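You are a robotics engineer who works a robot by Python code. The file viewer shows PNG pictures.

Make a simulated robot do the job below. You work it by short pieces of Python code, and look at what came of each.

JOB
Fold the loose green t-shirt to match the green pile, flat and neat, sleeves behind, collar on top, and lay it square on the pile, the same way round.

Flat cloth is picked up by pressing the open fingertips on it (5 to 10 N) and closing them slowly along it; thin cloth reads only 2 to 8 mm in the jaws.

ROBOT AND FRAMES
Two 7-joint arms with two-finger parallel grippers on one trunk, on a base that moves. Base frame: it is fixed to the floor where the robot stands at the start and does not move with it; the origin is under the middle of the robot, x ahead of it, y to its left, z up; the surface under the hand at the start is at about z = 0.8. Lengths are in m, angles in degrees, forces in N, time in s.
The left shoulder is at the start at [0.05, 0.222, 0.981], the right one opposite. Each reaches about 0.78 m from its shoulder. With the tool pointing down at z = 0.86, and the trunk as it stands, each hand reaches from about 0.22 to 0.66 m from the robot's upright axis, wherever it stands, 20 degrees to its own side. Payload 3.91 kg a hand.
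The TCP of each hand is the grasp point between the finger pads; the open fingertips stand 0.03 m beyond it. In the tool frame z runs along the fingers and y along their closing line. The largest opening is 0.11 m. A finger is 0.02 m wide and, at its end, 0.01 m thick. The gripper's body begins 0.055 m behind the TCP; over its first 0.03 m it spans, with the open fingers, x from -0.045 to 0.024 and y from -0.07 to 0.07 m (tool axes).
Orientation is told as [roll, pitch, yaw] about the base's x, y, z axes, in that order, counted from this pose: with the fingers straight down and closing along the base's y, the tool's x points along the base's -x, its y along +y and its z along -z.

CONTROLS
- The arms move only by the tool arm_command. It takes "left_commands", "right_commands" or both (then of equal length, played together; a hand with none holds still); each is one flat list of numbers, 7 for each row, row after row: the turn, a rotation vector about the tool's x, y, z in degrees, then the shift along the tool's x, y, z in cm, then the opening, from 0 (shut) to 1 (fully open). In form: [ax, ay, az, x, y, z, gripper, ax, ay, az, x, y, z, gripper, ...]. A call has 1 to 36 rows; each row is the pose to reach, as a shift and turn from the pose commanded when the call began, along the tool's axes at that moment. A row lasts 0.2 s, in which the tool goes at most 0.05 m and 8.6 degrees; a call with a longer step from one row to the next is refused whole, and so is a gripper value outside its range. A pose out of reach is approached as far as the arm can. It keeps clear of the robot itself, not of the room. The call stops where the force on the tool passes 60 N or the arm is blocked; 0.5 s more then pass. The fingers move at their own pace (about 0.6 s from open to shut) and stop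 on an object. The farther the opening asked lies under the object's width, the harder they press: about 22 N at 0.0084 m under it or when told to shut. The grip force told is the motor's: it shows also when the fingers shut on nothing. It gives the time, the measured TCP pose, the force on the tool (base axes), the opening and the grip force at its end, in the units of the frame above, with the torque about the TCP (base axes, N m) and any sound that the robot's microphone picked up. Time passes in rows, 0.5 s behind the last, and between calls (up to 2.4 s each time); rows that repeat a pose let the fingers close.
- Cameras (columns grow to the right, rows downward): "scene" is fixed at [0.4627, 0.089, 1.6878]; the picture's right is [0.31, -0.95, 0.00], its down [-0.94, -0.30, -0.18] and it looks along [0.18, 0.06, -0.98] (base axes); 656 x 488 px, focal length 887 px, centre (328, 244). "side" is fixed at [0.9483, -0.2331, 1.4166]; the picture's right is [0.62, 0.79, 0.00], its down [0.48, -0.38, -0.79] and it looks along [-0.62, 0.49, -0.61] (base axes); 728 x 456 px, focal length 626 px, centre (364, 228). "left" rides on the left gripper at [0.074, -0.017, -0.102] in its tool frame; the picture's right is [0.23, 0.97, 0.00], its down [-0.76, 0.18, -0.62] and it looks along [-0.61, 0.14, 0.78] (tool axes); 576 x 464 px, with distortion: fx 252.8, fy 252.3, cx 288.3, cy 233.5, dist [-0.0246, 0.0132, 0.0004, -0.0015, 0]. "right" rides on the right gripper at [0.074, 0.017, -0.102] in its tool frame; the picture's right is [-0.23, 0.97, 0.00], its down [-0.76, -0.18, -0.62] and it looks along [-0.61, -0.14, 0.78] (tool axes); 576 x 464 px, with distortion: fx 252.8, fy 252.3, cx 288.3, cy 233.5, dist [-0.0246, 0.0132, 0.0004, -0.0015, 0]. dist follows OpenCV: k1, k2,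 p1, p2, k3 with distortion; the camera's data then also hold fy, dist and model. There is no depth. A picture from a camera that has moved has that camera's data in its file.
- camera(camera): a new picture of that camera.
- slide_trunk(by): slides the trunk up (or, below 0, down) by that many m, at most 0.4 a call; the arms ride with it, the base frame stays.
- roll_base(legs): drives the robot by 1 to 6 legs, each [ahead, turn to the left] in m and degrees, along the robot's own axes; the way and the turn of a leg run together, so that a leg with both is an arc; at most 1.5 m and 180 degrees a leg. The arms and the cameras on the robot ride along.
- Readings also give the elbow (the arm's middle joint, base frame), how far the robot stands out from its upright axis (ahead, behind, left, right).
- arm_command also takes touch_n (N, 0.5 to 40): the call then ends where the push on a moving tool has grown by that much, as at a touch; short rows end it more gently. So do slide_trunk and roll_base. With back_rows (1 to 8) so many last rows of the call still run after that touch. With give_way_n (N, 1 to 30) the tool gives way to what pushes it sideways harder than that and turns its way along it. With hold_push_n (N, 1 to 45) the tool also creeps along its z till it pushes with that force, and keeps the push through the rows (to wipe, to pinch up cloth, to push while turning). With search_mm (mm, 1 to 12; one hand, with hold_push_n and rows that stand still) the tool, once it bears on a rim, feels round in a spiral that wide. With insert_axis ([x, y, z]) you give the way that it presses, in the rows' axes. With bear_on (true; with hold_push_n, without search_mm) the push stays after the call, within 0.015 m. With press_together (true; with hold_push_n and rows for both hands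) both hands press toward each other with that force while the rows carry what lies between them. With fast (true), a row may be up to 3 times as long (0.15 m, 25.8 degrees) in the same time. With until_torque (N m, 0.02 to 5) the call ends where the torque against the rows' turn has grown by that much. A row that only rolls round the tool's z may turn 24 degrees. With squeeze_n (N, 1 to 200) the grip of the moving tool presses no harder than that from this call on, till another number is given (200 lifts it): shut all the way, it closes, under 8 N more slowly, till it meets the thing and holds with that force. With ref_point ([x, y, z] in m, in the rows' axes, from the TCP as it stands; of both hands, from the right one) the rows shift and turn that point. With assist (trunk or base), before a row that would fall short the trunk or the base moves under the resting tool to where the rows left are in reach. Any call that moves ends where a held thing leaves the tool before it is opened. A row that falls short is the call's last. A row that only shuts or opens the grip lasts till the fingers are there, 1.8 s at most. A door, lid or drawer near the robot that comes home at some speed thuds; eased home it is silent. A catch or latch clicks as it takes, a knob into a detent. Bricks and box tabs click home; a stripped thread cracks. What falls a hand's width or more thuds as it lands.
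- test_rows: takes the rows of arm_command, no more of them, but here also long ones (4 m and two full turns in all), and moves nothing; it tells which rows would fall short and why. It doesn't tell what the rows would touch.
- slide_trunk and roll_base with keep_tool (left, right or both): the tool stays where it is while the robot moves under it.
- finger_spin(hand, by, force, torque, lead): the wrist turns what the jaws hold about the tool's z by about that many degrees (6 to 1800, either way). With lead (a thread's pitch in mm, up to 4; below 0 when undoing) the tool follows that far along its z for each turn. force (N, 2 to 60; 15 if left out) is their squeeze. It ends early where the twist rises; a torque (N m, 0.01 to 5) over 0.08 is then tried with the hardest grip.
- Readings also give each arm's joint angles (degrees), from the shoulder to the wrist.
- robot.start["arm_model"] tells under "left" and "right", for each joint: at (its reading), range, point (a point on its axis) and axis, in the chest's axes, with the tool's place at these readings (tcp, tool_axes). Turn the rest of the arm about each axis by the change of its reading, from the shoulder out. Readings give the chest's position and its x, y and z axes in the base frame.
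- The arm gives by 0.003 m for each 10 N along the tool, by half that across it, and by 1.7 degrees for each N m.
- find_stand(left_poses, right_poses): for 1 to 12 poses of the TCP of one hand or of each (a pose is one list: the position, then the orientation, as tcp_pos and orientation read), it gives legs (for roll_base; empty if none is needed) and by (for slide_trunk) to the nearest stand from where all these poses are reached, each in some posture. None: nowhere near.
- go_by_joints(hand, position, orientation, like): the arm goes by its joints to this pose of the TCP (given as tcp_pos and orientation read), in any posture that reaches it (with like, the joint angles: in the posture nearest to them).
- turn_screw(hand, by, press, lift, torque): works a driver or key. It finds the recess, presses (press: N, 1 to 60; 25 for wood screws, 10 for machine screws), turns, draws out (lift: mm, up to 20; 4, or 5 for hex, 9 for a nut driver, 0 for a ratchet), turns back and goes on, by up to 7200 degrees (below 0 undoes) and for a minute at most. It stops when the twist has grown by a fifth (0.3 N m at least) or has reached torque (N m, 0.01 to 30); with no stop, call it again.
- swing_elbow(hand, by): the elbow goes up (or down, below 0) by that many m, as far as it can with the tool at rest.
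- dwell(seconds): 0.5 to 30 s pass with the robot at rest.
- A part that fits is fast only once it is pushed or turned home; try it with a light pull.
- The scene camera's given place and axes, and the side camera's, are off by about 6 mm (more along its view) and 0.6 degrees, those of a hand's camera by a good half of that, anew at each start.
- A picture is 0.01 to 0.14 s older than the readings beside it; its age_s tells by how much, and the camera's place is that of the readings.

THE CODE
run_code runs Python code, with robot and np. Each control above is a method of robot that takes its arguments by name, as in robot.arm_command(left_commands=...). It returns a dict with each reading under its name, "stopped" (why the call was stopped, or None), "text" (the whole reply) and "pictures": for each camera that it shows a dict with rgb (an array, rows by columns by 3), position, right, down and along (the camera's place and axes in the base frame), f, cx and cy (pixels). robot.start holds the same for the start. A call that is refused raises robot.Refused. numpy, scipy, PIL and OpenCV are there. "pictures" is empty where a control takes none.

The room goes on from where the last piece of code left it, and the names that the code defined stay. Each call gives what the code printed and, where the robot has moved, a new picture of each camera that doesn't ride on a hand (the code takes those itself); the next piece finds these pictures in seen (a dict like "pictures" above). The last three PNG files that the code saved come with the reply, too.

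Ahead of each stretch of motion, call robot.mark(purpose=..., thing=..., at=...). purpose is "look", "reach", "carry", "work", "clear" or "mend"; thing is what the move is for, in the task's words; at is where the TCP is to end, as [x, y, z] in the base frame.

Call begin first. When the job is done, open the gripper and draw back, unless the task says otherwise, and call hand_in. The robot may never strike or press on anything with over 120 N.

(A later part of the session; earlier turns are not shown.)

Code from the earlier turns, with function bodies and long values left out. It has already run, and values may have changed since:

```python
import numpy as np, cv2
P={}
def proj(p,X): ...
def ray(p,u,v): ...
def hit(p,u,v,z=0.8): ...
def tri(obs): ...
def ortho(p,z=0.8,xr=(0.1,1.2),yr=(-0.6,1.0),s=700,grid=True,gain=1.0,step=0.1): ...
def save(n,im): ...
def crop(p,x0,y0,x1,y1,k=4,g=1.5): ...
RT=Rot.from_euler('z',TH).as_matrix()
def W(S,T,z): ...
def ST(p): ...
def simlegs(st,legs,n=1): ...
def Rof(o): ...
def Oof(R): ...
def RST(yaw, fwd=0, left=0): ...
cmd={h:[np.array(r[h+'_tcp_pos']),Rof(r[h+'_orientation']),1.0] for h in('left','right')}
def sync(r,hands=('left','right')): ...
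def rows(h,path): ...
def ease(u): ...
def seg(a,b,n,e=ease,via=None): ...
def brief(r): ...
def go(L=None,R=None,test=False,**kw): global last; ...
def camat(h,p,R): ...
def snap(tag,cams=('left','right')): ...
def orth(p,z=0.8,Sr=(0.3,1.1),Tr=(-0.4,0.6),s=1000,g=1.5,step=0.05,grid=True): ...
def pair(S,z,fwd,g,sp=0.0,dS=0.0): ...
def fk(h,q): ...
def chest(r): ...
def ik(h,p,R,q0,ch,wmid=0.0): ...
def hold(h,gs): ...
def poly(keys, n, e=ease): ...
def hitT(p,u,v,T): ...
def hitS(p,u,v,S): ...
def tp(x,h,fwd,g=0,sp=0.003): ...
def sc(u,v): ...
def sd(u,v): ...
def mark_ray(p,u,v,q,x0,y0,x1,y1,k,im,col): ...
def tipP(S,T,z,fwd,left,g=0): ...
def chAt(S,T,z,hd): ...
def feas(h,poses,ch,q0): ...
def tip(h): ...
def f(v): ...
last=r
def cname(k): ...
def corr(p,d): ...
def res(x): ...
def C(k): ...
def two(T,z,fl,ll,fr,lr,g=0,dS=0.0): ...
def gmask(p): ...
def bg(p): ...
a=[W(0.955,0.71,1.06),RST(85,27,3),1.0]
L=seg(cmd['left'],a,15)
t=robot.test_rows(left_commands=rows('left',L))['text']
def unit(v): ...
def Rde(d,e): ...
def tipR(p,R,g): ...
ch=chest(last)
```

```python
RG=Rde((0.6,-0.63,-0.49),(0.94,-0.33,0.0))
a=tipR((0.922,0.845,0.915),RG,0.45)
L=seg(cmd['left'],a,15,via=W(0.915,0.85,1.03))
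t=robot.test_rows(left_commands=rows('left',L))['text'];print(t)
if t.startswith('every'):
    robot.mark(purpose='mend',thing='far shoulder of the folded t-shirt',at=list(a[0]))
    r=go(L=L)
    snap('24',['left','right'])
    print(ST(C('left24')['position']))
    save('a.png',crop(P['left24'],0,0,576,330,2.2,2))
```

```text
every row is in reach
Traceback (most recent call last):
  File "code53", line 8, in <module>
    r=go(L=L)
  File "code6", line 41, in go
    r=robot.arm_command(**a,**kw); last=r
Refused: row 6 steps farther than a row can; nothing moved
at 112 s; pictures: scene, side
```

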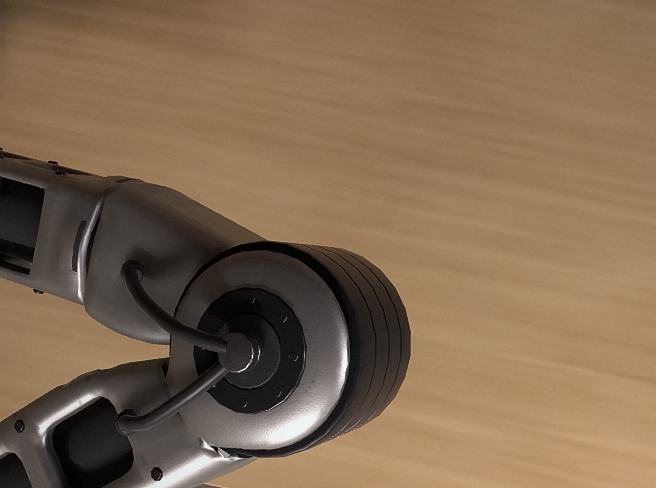

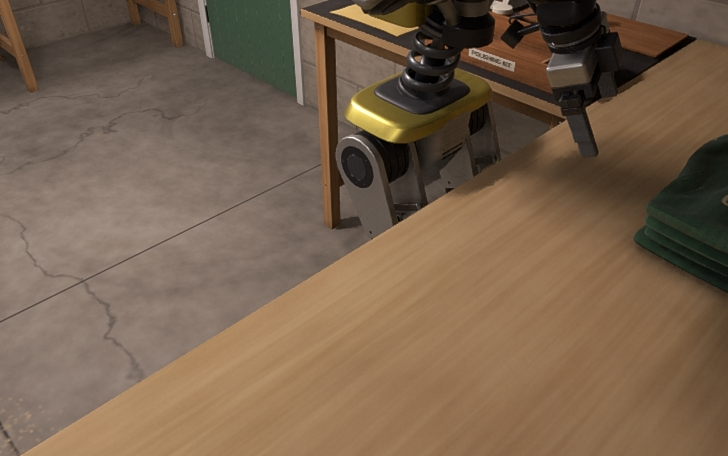

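```python
L=seg(cmd['left'],a,19,via=W(0.915,0.85,1.03))
t=robot.test_rows(left_commands=rows('left',L))['text'];print(t)
if t.startswith('every'):
    robot.mark(purpose='mend',thing='far shoulder of the folded t-shirt',at=list(a[0]))
    r=go(L=L)
    snap('24',['left','right'])
    print(ST(C('left24')['position']))
    save('a.png',crop(P['left24'],0,0,576,330,2.2,2))
```

```text
every row is in reach
t 116.5 stopped None
  left ST [0.9037 0.8638 0.9305] o [51.7, 37.2, -155.4] F [-1.2  1.4  2.2] gap 0.05 gf 0.0 q [68.6, 48.8, -82.4, 45.0, -29.4, 48.8, -39.7] elb [0.515 0.938 1.104]
  right ST [0.6002 0.3997 1.0395] o [16.5, -21.6, 20.0] F [ 0.6  0.6 -2. ] gap 0.1099 gf 0.0 q [130.2, 50.4, -124.1, 142.3, -93.2, 48.1, -104.8] elb [0.495 0.063 1.301]
  chest [0.275 0.5   1.179] [0.215, 0.5243, 7.2]
[0.90328121 0.9567599  1.01193988]
at 116 s; pictures: scene, side, a.png
```

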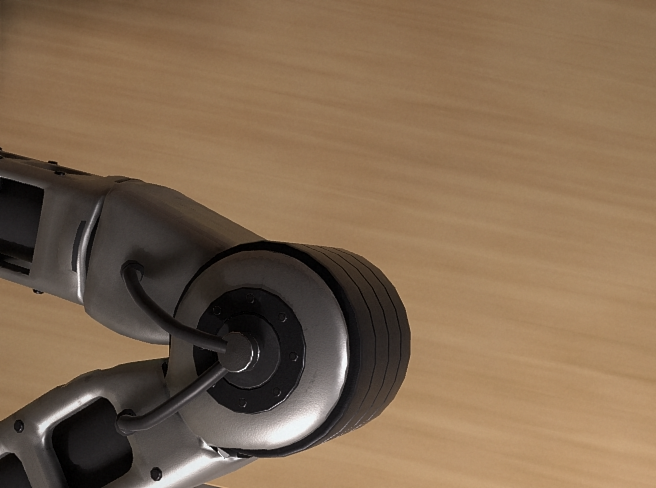

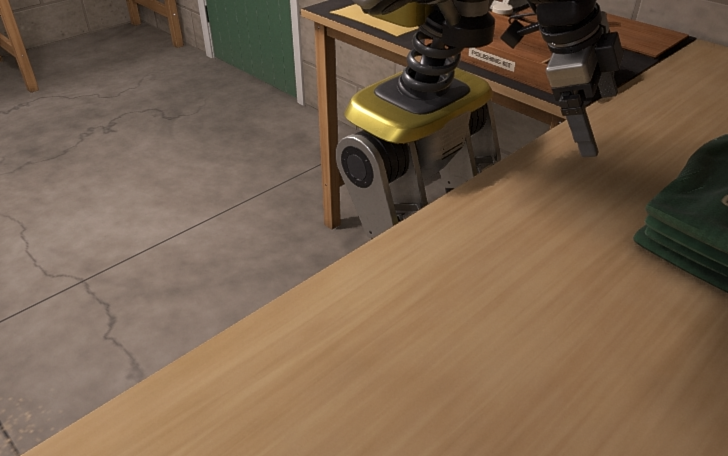

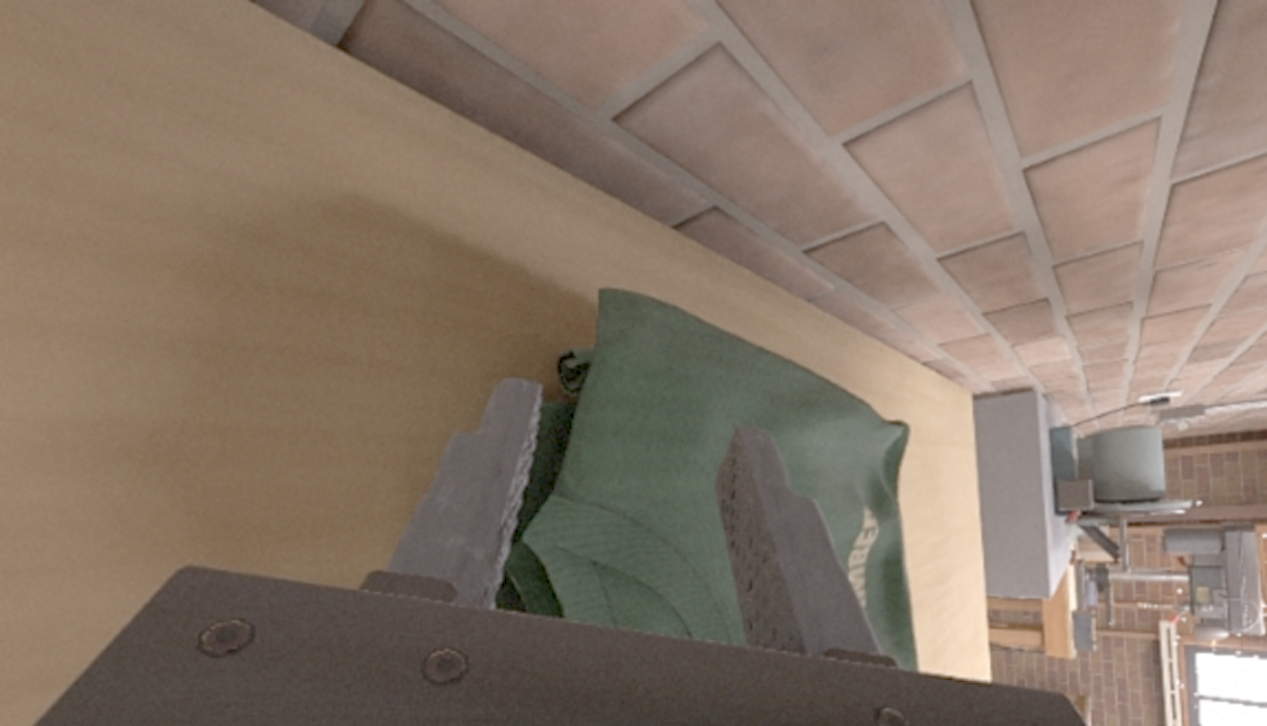

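```python
im=crop(P['left24'],200,110,340,290,7,2.0)
save('a.png',np.rot90(im,1).copy())
# edge points seen in left24, matched along their rays with the outline in left22 and left23
E24=[(272.5,131.5),(271,150),(266,170),(260.5,190),(256,210),(251,225),(237,246)]
ims=[]
for k,box in(('left23',(300,130,420,260)),('left22',(300,140,420,250))):
    im=crop(P[k],*box,6,2.0).copy()
    for i,(u,v) in enumerate(E24):
        for z in(0.85,0.86,0.87,0.88,0.89):
            w=proj(C(k),hit(C('left24'),u,v,z));c=(int((w[0]-box[0]+.5)*6),int((w[1]-box[1]+.5)*6))
            cv2.circle(im,c,3,{0.85:(0,0,255),0.86:(0,255,255),0.87:(255,255,255),0.88:(255,255,0),0.89:(255,0,0)}[z],-1)
    ims.append(np.pad(im,((0,780-im.shape[0]),(0,0),(0,0))))
save('b.png',np.hstack(ims))
for u,v in E24: print([np.round(ST(hit(C('left24'),u,v,z))[:2],3).tolist() for z in(0.86,0.87,0.88)])
```

```text
[[0.988, 0.796], [0.983, 0.806], [0.977, 0.817]]
[[0.972, 0.8], [0.967, 0.81], [0.963, 0.82]]
[[0.953, 0.808], [0.95, 0.817], [0.947, 0.827]]
[[0.936, 0.816], [0.934, 0.825], [0.932, 0.834]]
[[0.92, 0.822], [0.919, 0.831], [0.918, 0.84]]
[[0.908, 0.829], [0.908, 0.837], [0.907, 0.846]]
[[0.893, 0.844], [0.894, 0.851], [0.895, 0.859]]
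at 116 s; pictures: a.png, b.png
```

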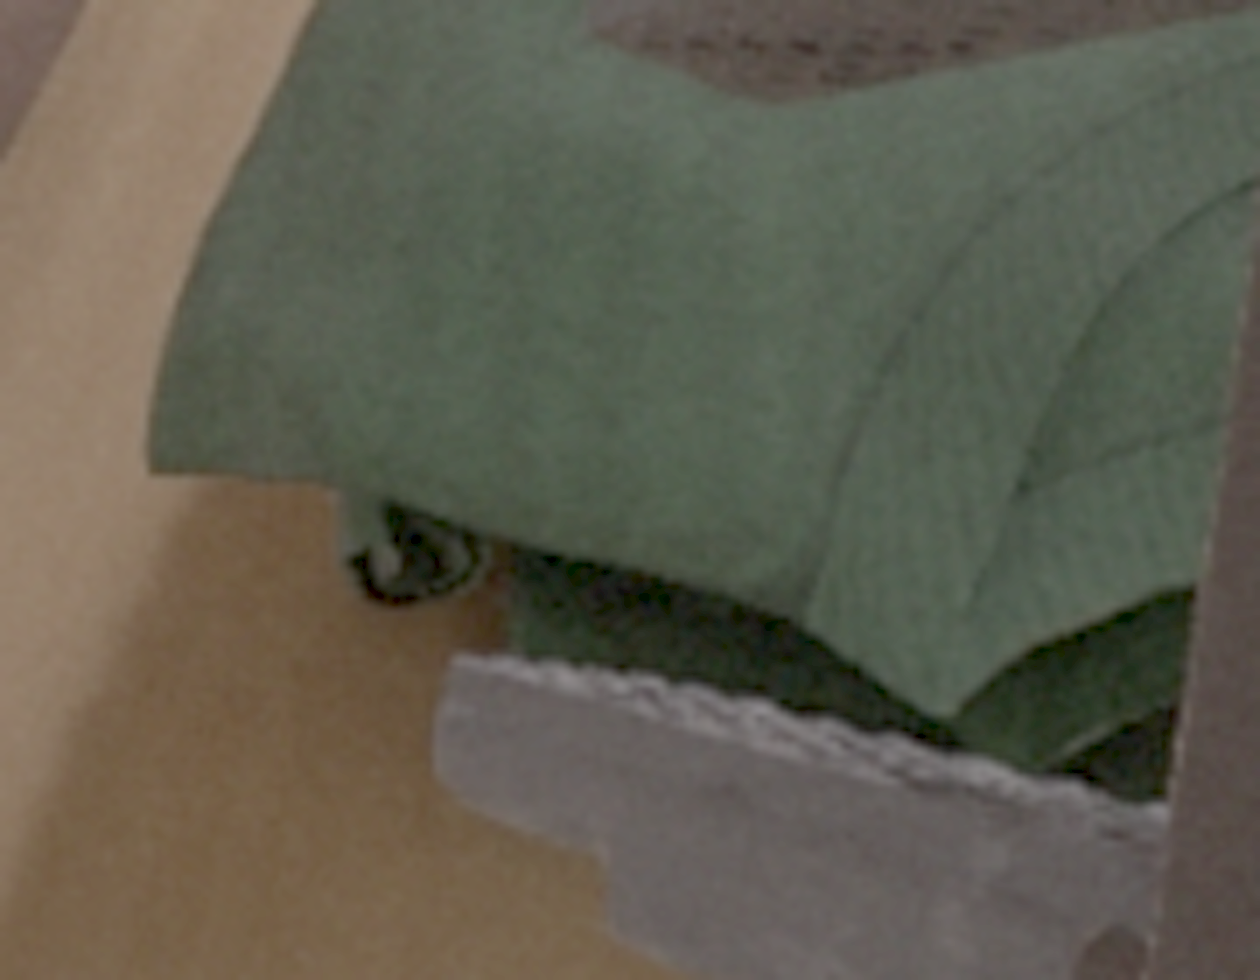

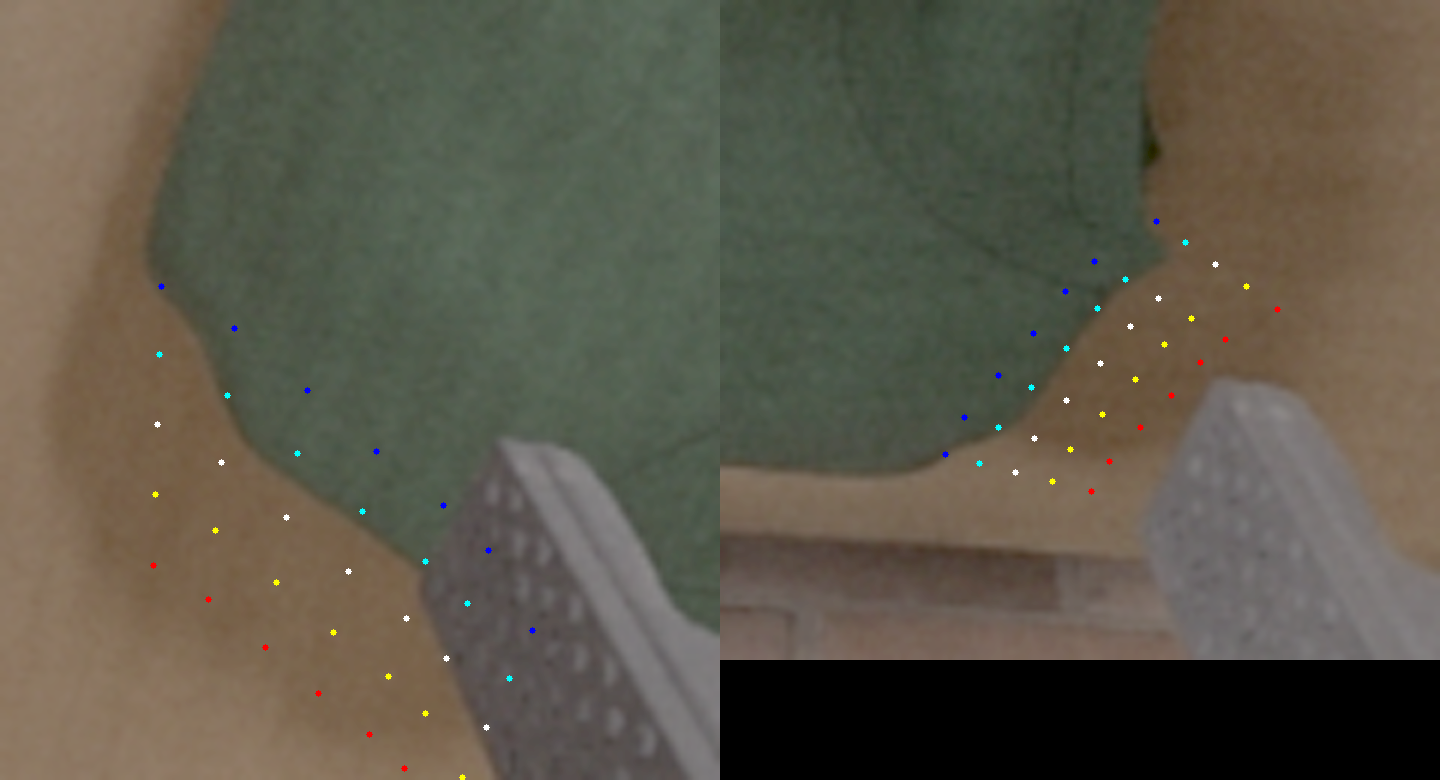

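```python
dH=unit((0.59,-0.65,-0.47));xH=unit((0.65,0.59,0))
RH=Rde(dH,xH);yH=ST(RH[:,1]);print(yH)
def lowF(F,gap,R=RH):
    return tipR(np.asarray(F)+gap/2*ST(R[:,1]),R,gap/0.11)
a=lowF((0.935,0.836,0.852),0.033)
L=seg(cmd['left'],a,9,via=cmd['left'][0]+W(0.004,0.012,-0.02))
ks=[lowF((0.940,0.817,0.852),0.033),lowF((0.942,0.802,0.866),0.033)]
t=robot.test_rows(left_commands=rows('left',L+ks))['text'];print(t)
if t.startswith('every'):
    robot.mark(purpose='mend',thing='far shoulder of the folded t-shirt',at=list(a[0]))
    r=go(L=L)
    snap('25',['left'])
    print(ST(C('left25')['position']))
    save('a.png',np.rot90(crop(P['left25'],150,60,420,300,4.5,2),1).copy())
```

```text
[ 0.31724078 -0.34950255  0.88159302]
every row is in reach
t 118.8 stopped None
  left ST [0.9225 0.8491 0.8811] o [62.0, -0.1, -131.5] F [-0.4  1.7  2. ] gap 0.0325 gf 0.1 q [65.9, 29.2, -79.2, 10.1, -24.1, 62.8, -10.1] elb [0.567 0.856 1.073]
  right ST [0.6003 0.3998 1.0396] o [16.5, -21.6, 20.0] F [ 0.5  0.7 -1.6] gap 0.1099 gf 0.1 q [130.1, 50.4, -124.2, 142.4, -93.5, 48.0, -104.7] elb [0.495 0.063 1.301]
  chest [0.275 0.5   1.18 ] [0.215, 0.5243, 7.3]
[0.91171968 0.96902675 0.9110905 ]
at 119 s; pictures: scene, side, a.png
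```

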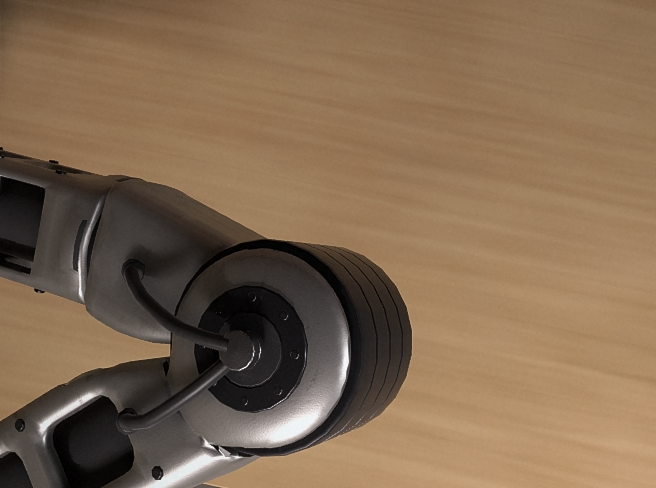

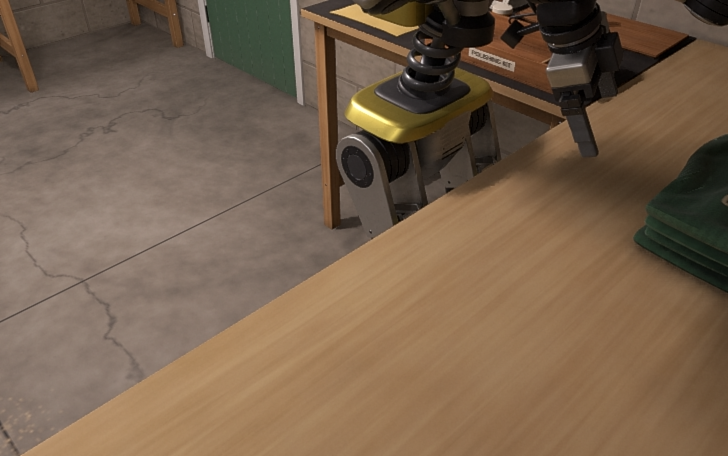

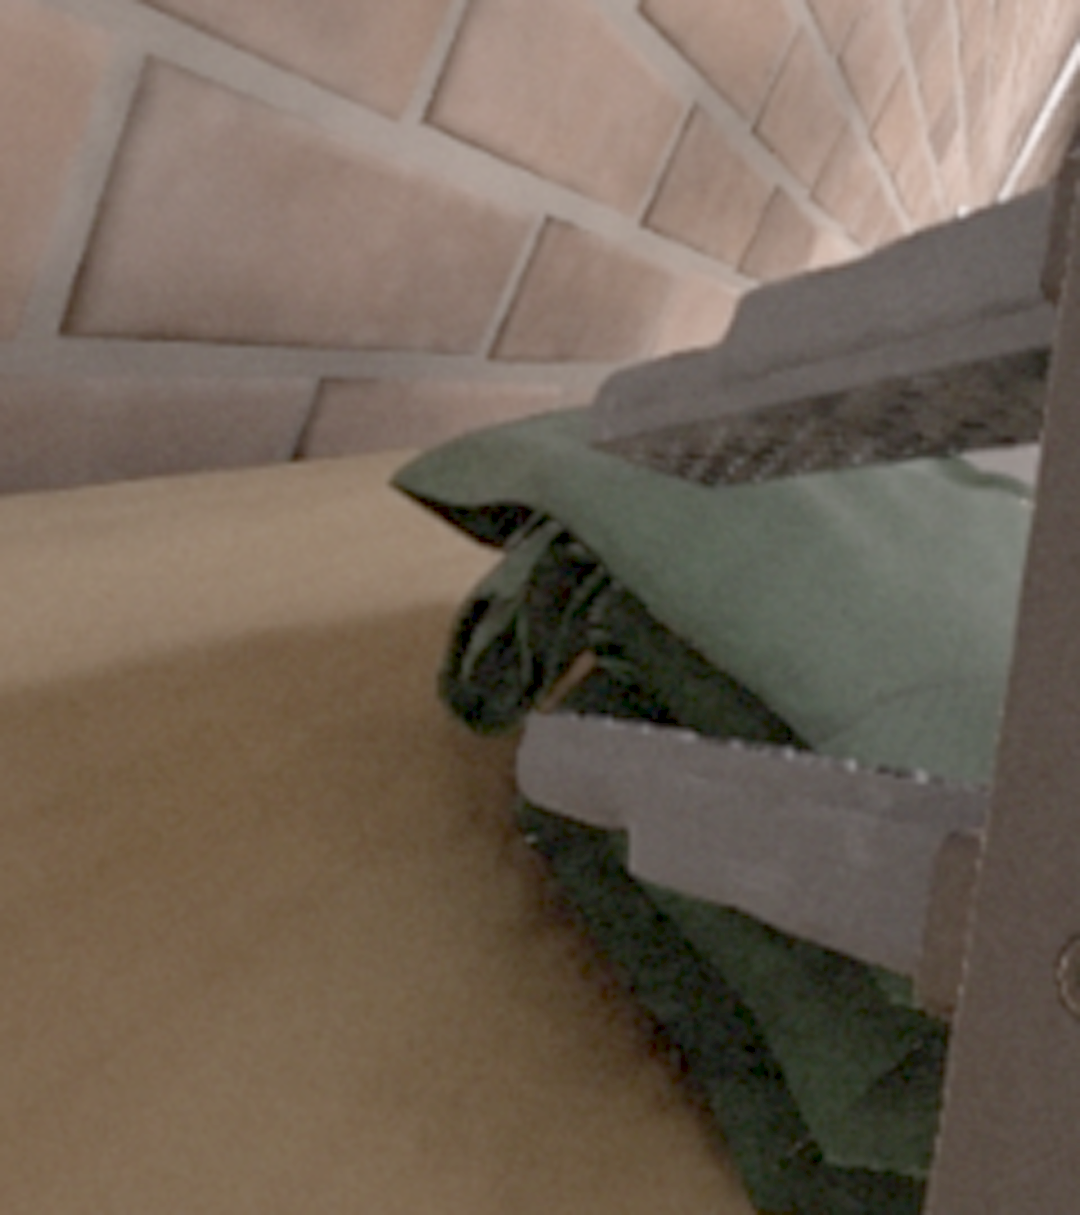

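```python
def uv25(X,Y): return 150+(1214.5-Y)/4.5-0.5,60+(X+0.5)/4.5-0.5
print('crease',[ (ST(X),e) for X,e in [tri([(C('left25'),*uv25(392,484)),(C('left24'),272.5,131.5)])]])
print('hem tube',[ (ST(X),e) for X,e in [tri([(C('left25'),*uv25(485,732)),(C('left24'),253.5,165)])]])
for X,Y,T in[(540,507,0.803),(620,590,0.815),(700,660,0.82),(800,740,0.829),(600,660,0.805),(640,670,0.805)]:
    print((X,Y),np.round(hitT(C('left25'),*uv25(X,Y),T),3))
Rm=Rof(last['left_orientation']);tm=np.array(last['left_tcp_pos'])+0.03*Rm[:,2]
for sx in(-1,1):
    for sy in(-1,1):
        p=tm+0.01*sx*Rm[:,0]+0.01625*sy*Rm[:,1];w=proj(C('left25'),p);print(np.round(ST(p),3),'shown at',np.round([(w[1]-60+.5)*4.5,1214.5-(w[0]-150+.5)*4.5]))
save('a.png',np.rot90(crop(P['left25'],230,140,330,260,10,3.0),1).copy())
```

```text
crease [(array([0.9949172 , 0.78234955, 0.84738465]), [array([ 0.4, -0.7]), array([0.2, 0.7])])]
hem tube [(array([0.96628422, 0.77970065, 0.81347672]), [array([ 3.9, -5.3]), array([0.3, 5.4])])]
(540, 507) [0.962 0.803 0.863]
(620, 590) [0.942 0.815 0.861]
(700, 660) [0.927 0.82  0.859]
(800, 740) [0.91  0.829 0.859]
(600, 660) [0.942 0.805 0.846]
(640, 670) [0.936 0.805 0.848]
[0.928 0.828 0.853] shown at [659. 715.]
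[0.938 0.817 0.881] shown at [704. 480.]
[0.943 0.842 0.853] shown at [524. 689.]
[0.953 0.831 0.881] shown at [577. 435.]
at 119 s; pictures: a.png
```

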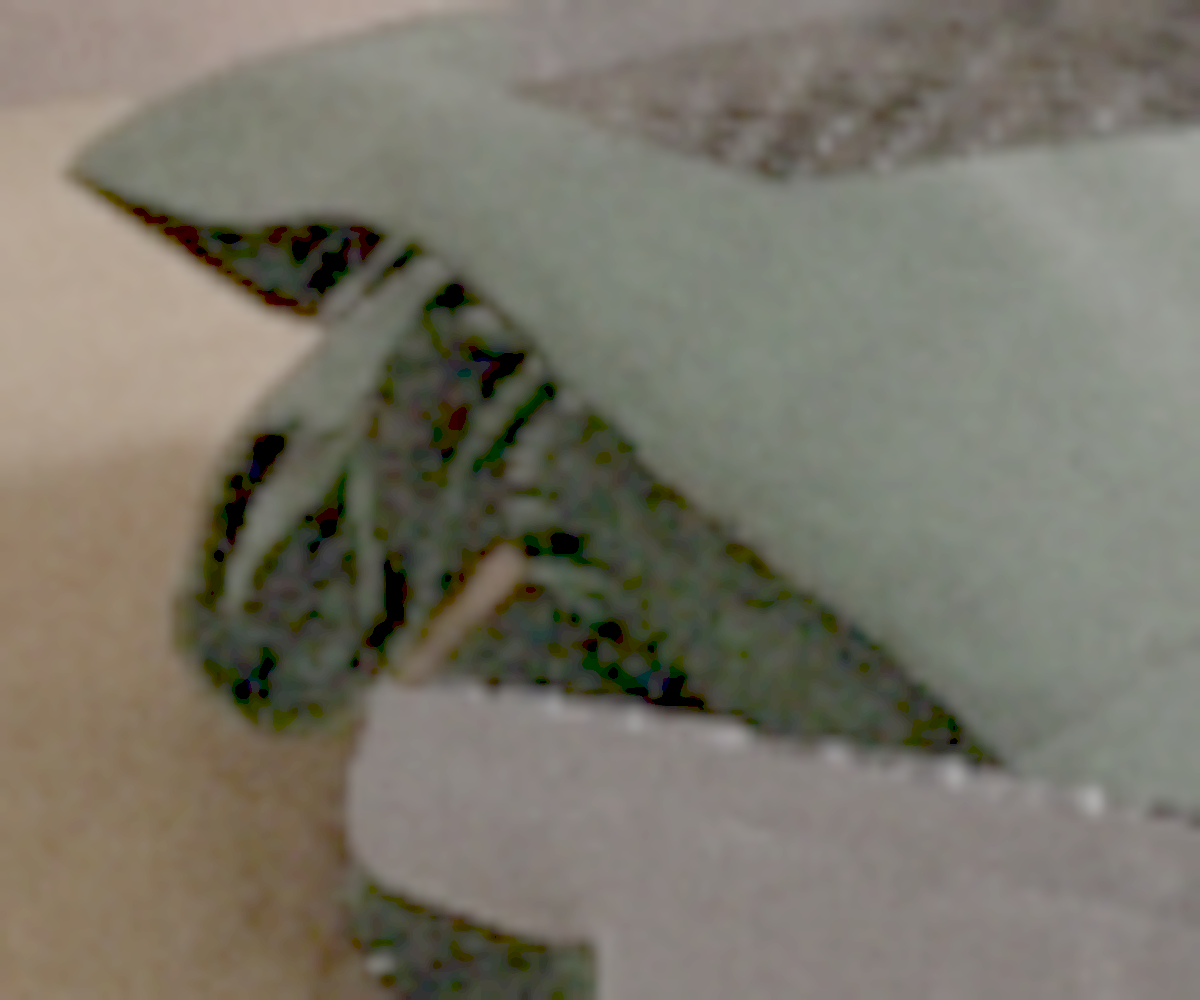

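```python
L=[lowF(F,0.033) for F in[(0.937,0.828,0.852),(0.939,0.819,0.853),(0.940,0.815,0.858),(0.941,0.810,0.864),(0.942,0.803,0.867),(0.943,0.798,0.868)]]
robot.mark(purpose='mend',thing='far shoulder of the folded t-shirt',at=list(L[-1][0]))
r=go(L=L,touch_n=8)
snap('26',['left'])
save('a.png',np.rot90(crop(P['left26'],150,60,420,300,4.5,2.3),1).copy())
```

```text
t 121.1 stopped None
  left ST [0.9303 0.8118 0.8972] o [61.9, 0.1, -131.5] F [0.5 2.5 0.3] gap 0.0325 gf 0.0 q [68.3, 37.3, -87.9, 33.4, -20.2, 48.3, -3.3] elb [0.551 0.892 1.088]
  right ST [0.6002 0.3998 1.0396] o [16.5, -21.6, 20.0] F [ 0.4  0.8 -1.7] gap 0.1099 gf 0.1 q [130.2, 50.4, -124.2, 142.3, -93.2, 48.0, -104.8] elb [0.495 0.063 1.301]
  chest [0.275 0.5   1.179] [0.215, 0.5243, 7.2]
at 121 s; pictures: scene, side, a.png
```

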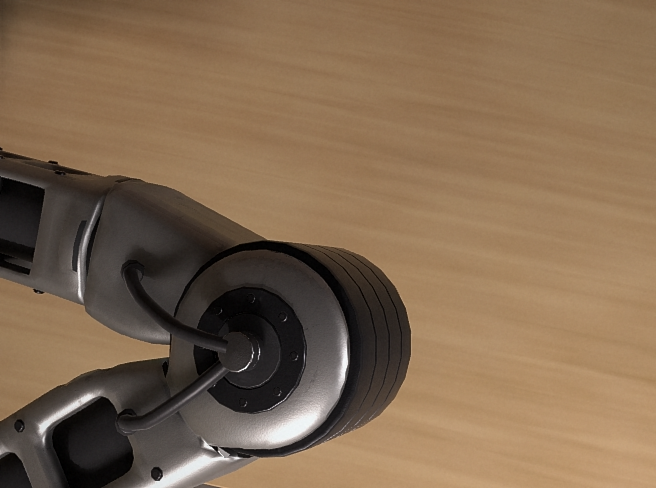

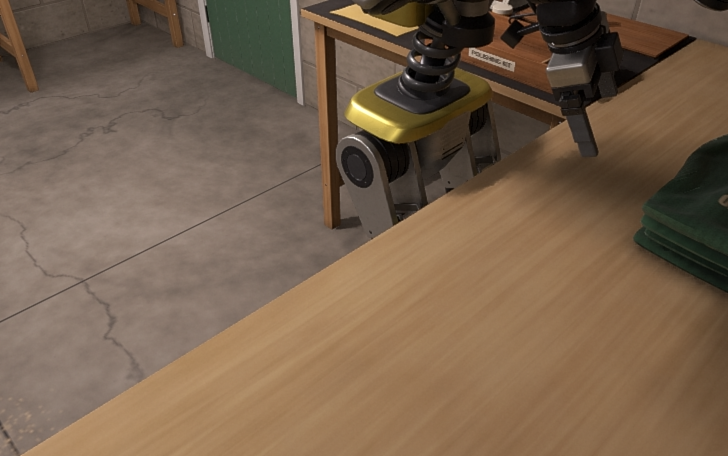

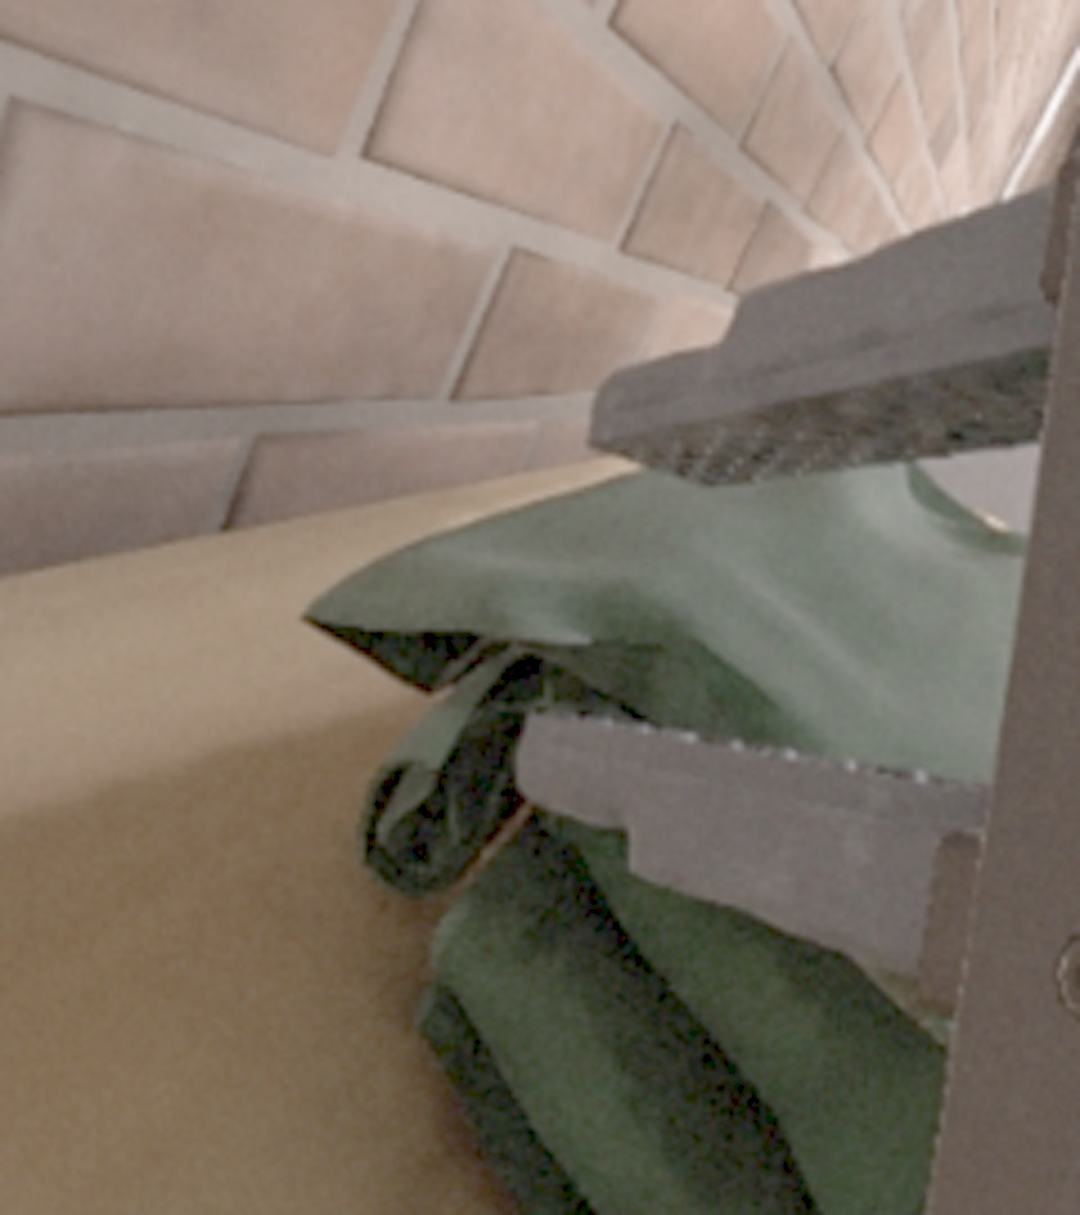

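```python
save('a.png',np.rot90(crop(P['left26'],220,150,330,290,9,3.0),1).copy())
snap('26',['side','right'])
save('b.png',np.hstack([crop(P['side22'],620,120,728,300,5,2),crop(P['side26'],620,120,728,300,5,2)]))
save('c.png',np.vstack([crop(P['right22'],250,85,520,275,3,2.2),crop(P['right26'],250,85,520,275,3,2.2)]))
```

```text
at 121 s; pictures: a.png, b.png, c.png
```

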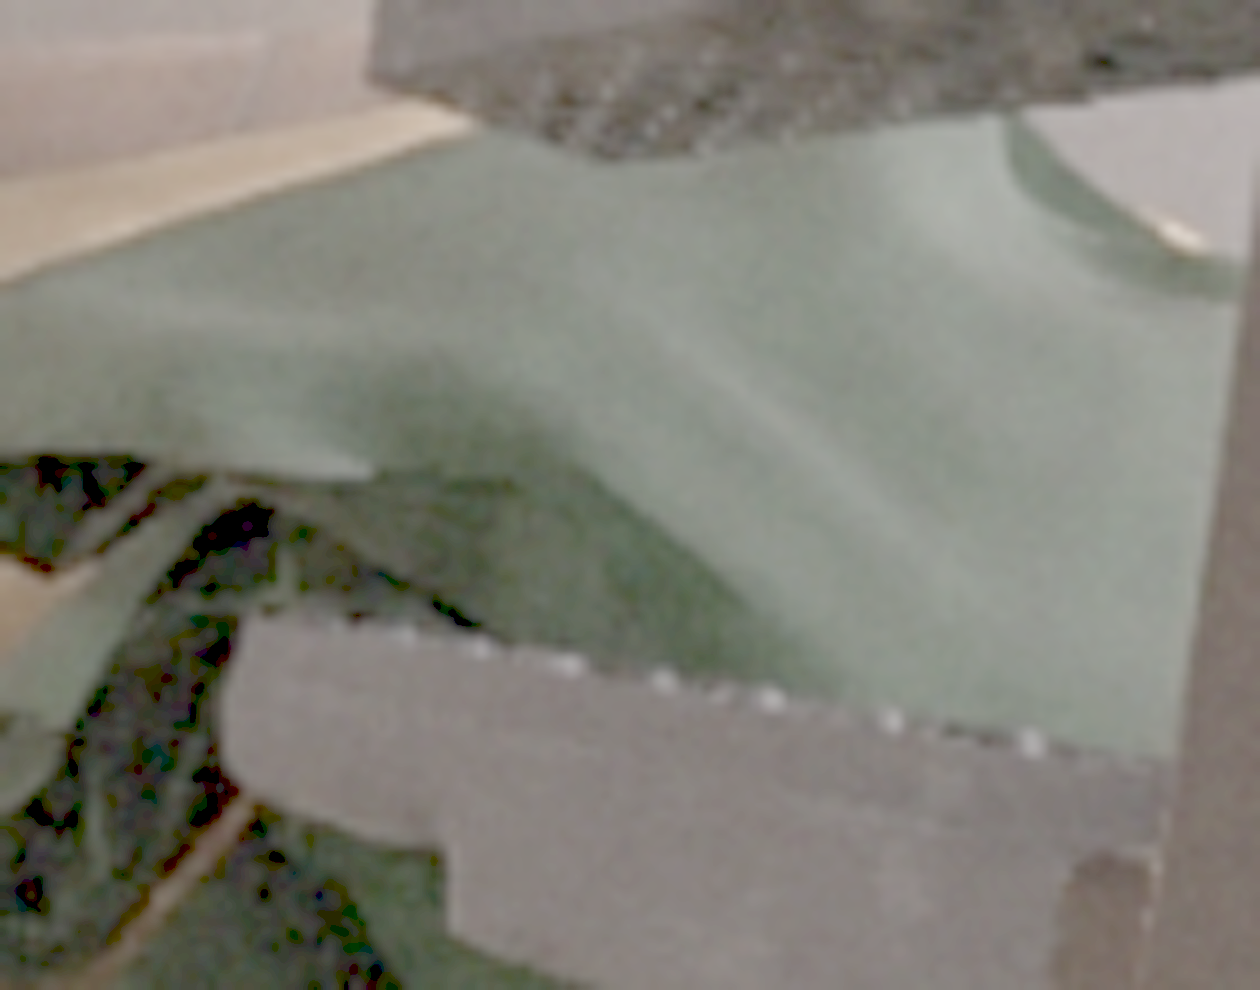

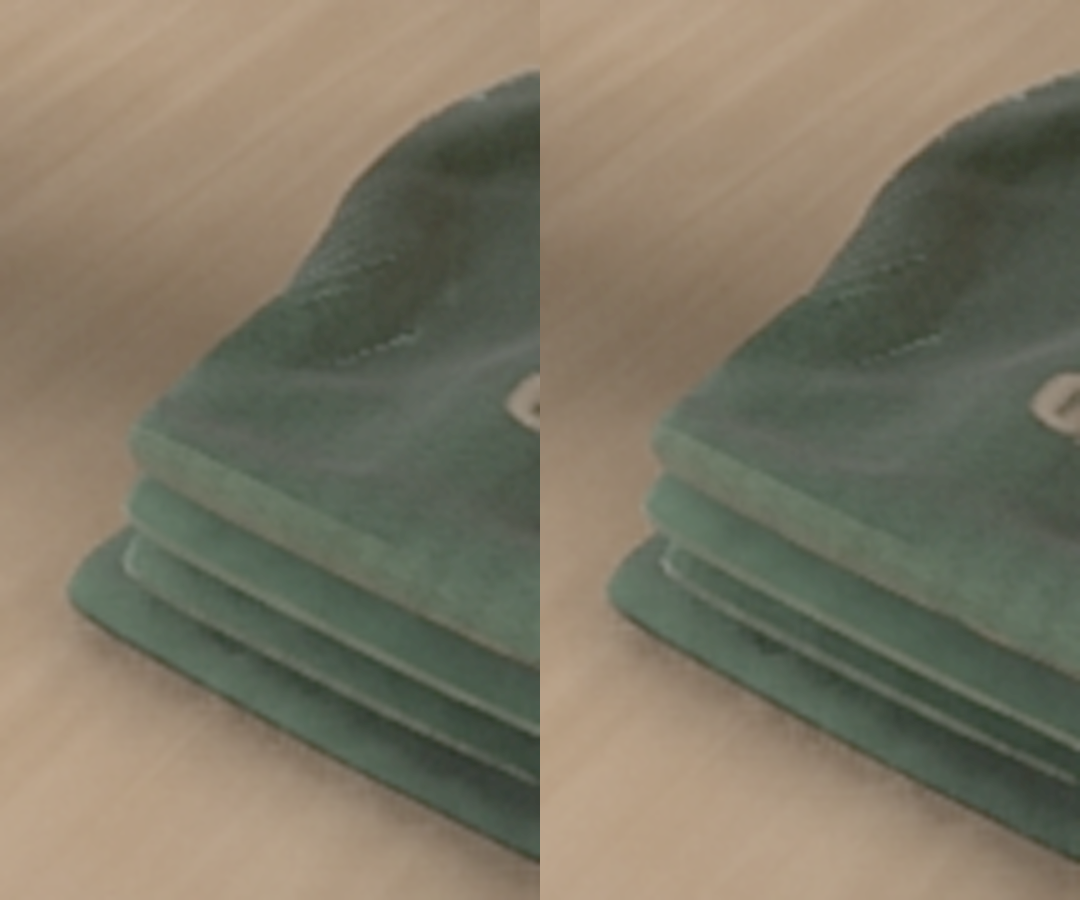

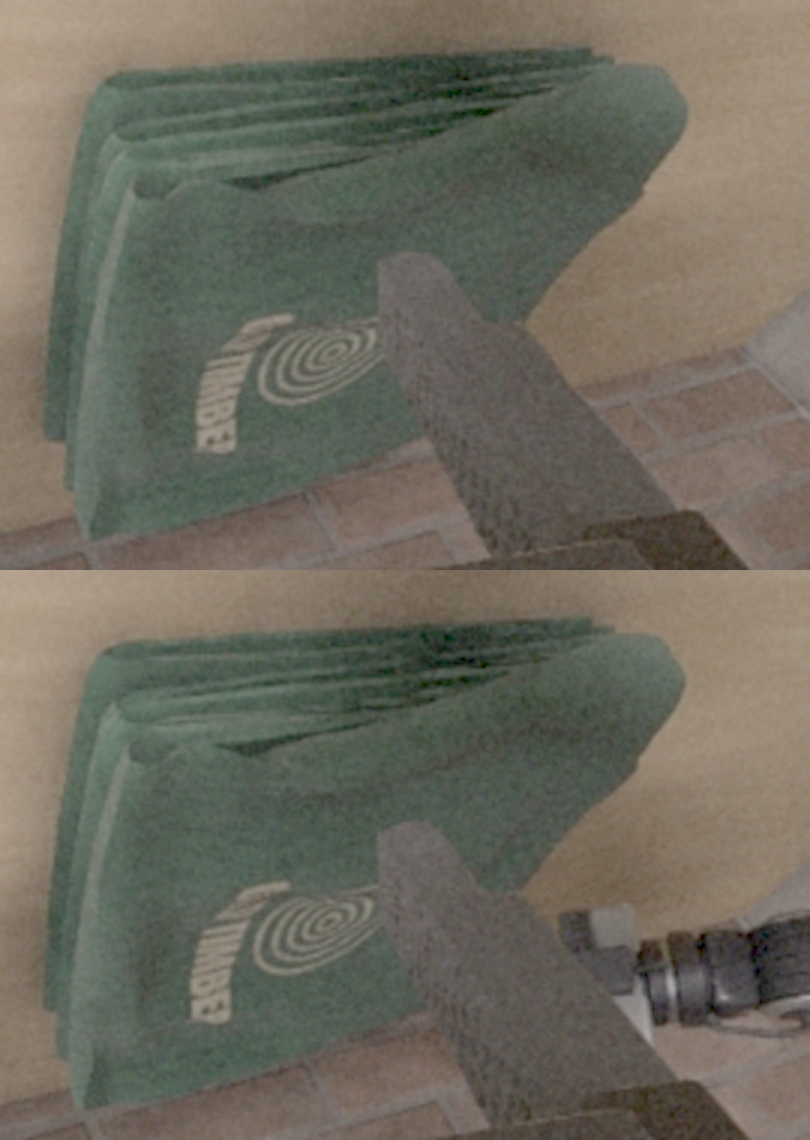

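```python
def uv26(X,Y): return 220+(989.5-Y)/9-0.5,150+(X+0.5)/9-0.5
Rm=Rof(last['left_orientation']);tm=np.array(last['left_tcp_pos'])+0.03*Rm[:,2]
for n,X,Y in[('kink',372,472),('ridge',570,455),('edge',240,490),('edge at corner',490,635),('ridge2',760,620)]:
    print(n)
    for T in(0.79,0.80,0.81,0.82):
        p=hitT(C('left26'),*uv26(X,Y),T);print('   ',np.round(p,3),'tool',np.round(Rm.T@(W(*p)-tm),3))
print('crease',np.round(hitS(C('left26'),*uv25(303,618),0.995),3))
```

```text
kink
    [0.948 0.79  0.873] tool [-0.001 -0.008  0.006]
    [0.946 0.8   0.877] tool [ 0.004 -0.009 -0.003]
    [0.944 0.81  0.881] tool [ 0.009 -0.01  -0.013]
    [0.942 0.82  0.884] tool [ 0.014 -0.01  -0.022]
ridge
    [0.937 0.79  0.881] tool [-0.01  -0.005 -0.004]
    [0.936 0.8   0.884] tool [-0.004 -0.006 -0.013]
    [0.935 0.81  0.887] tool [ 0.002 -0.007 -0.022]
    [0.933 0.82  0.891] tool [ 0.008 -0.008 -0.03 ]
edge
    [0.956 0.79  0.867] tool [ 0.004 -0.011  0.014]
    [0.954 0.8   0.871] tool [ 0.009 -0.011  0.004]
    [0.951 0.81  0.876] tool [ 0.014 -0.012 -0.006]
    [0.948 0.82  0.88 ] tool [ 0.019 -0.012 -0.016]
edge at corner
    [0.936 0.79  0.867] tool [-0.01  -0.017  0.002]
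    [0.935 0.8   0.871] tool [-0.004 -0.017 -0.007]
    [0.934 0.81  0.875] tool [ 0.002 -0.018 -0.016]
    [0.933 0.82  0.88 ] tool [ 0.007 -0.018 -0.026]
ridge2
    [0.921 0.79  0.877] tool [-0.022 -0.013 -0.012]
    [0.921 0.8   0.88 ] tool [-0.015 -0.014 -0.02 ]
    [0.921 0.81  0.884] tool [-0.008 -0.014 -0.028]
    [0.921 0.82  0.888] tool [-0.002 -0.014 -0.037]
crease [0.995 0.773 0.847]
at 121 s; pictures: none, as the robot has not moved
```

```python
p0,Rm,_=cmd['left']
L=[[p0+0.003*Rm[:,2]-0.001*Rm[:,1],Rm,0.22],[p0+0.005*Rm[:,2]-0.003*Rm[:,1],Rm,0.14]]+[[p0+0.005*Rm[:,2]-0.004*Rm[:,1],Rm,0]]*3
robot.mark(purpose='mend',thing='far shoulder of the folded t-shirt',at=list(L[-1][0]))
r=go(L=L)
snap('27',['left'])
save('a.png',np.rot90(crop(P['left27'],150,60,420,300,4.5,2.3),1).copy())
```

```text
t 122.8 stopped None
  left ST [0.9325 0.8092 0.8908] o [61.9, 0.1, -131.5] F [-0.8  1.7  1.4] gap 0.0018 gf 21.9 q [67.7, 35.4, -87.4, 30.4, -19.9, 49.3, -4.3] elb [0.555 0.883 1.083]
  right ST [0.6002 0.3998 1.0395] o [16.5, -21.6, 20.0] F [ 0.3  0.8 -1.6] gap 0.1099 gf 0.1 q [130.2, 50.4, -124.2, 142.3, -93.2, 48.0, -104.8] elb [0.495 0.063 1.301]
  chest [0.275 0.5   1.179] [0.215, 0.5243, 7.2]
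at 123 s; pictures: scene, side, a.png
```

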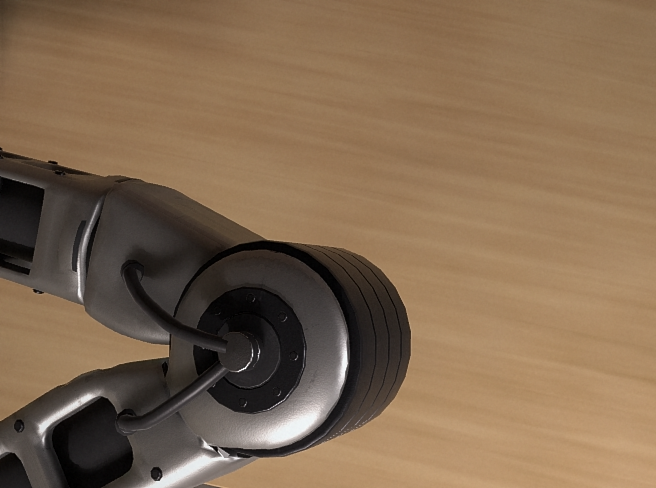

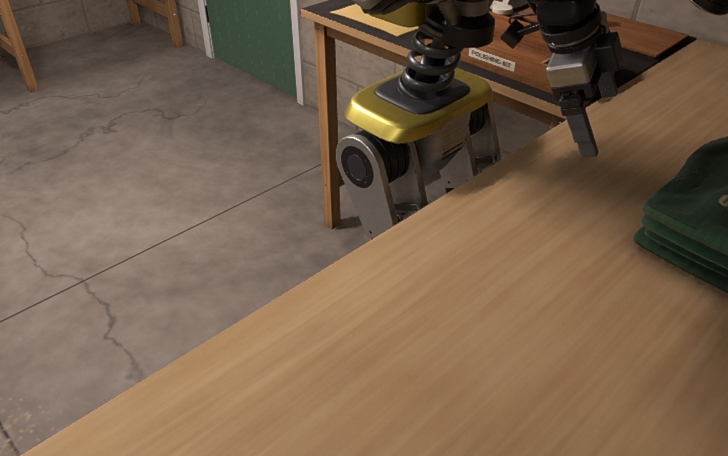

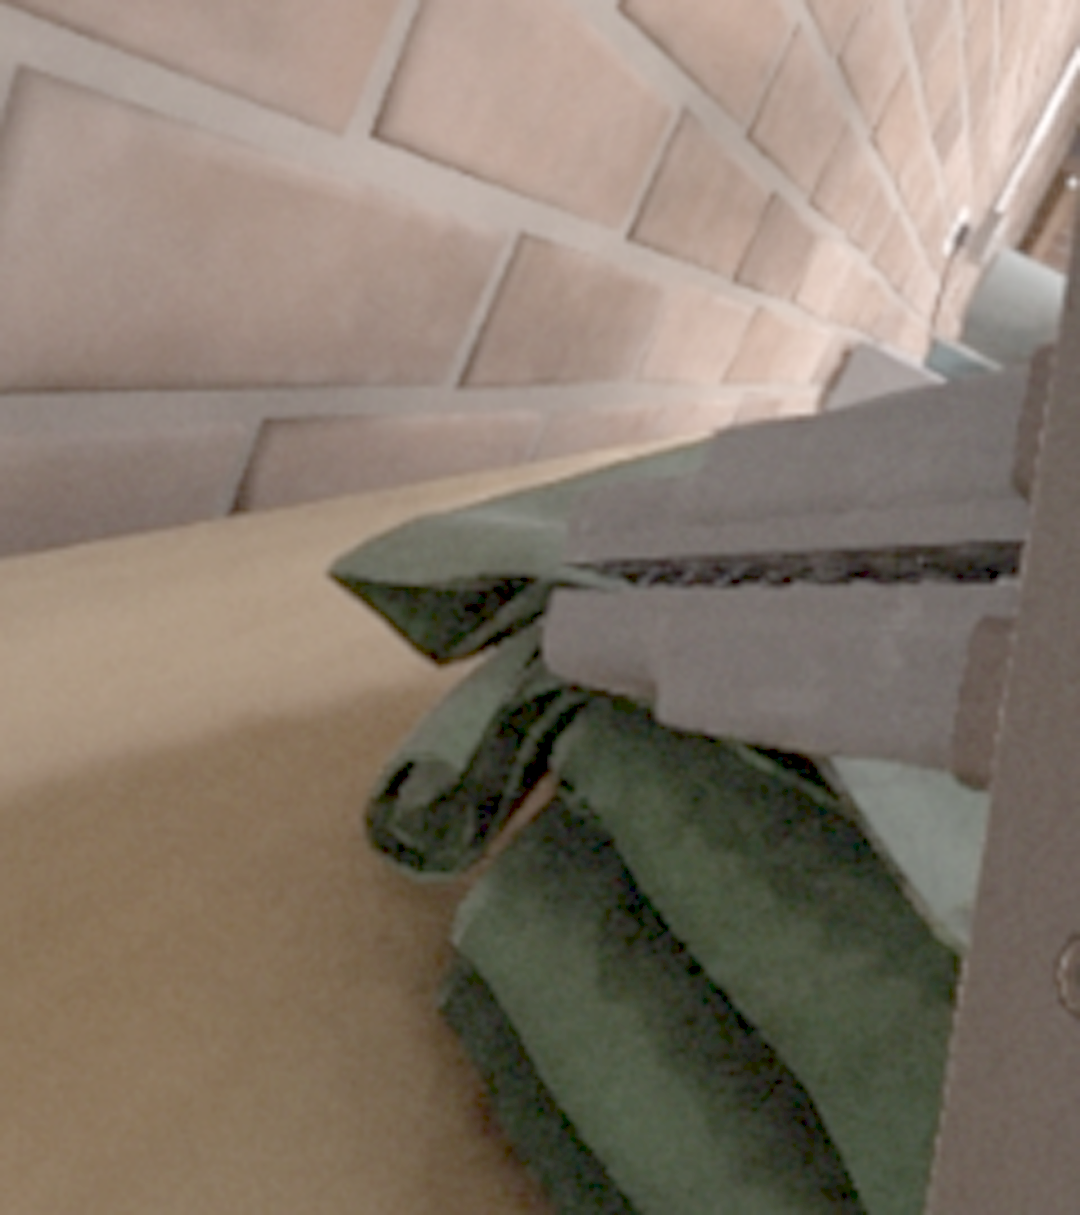

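```python
foot=np.array([0.785,0.653,0.876]);nrm=np.array([0.728,0.686,0])
def arcp(ang,rad): return foot+rad*(np.cos(np.radians(ang))*nrm+np.sin(np.radians(ang))*np.array([0,0,1]))
print(tip('left'),arcp(0,0.212))
ks=[tipR(arcp(a_,0.21-0.005*min(1,a_/30)),RH,0) for a_ in (8,16,24,32,40)]
L=poly([cmd['left']]+ks,10)
full=L+[tipR(arcp(a_,0.205),RH,0) for a_ in (55,70,85,100,115)]
t=robot.test_rows(left_commands=rows('left',full))['text'];print(t)
if t.startswith('every'):
    robot.mark(purpose='mend',thing='refold the far side of the t-shirt at the shoulder',at=list(L[-1][0]))
    r=go(L=L)
    snap('28',['left','right'])
    save('a.png',np.rot90(crop(P['left28'],0,0,480,330,2.5,2.3),1).copy())
    save('b.png',crop(P['right28'],230,70,576,330,3,2.2))
```

```text
[0.94992813 0.79036732 0.87665986] [0.939336 0.798432 0.876   ]
every row is in reach
t 125.2 stopped None
  left ST [0.8812 0.7802 1.0226] o [62.0, 0.1, -131.4] F [-0.2  1.7  0.6] gap 0.0018 gf 21.6 q [87.2, 57.9, -98.9, 76.0, -33.7, 33.1, 24.3] elb [0.492 0.967 1.167]
  right ST [0.6001 0.3998 1.0396] o [16.5, -21.6, 20.0] F [ 0.5  0.8 -1.6] gap 0.1099 gf 0.1 q [130.2, 50.4, -124.2, 142.3, -93.2, 48.0, -104.8] elb [0.495 0.063 1.301]
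  chest [0.275 0.5   1.179] [0.215, 0.5243, 7.2]
at 125 s; pictures: scene, side, a.png, b.png
```

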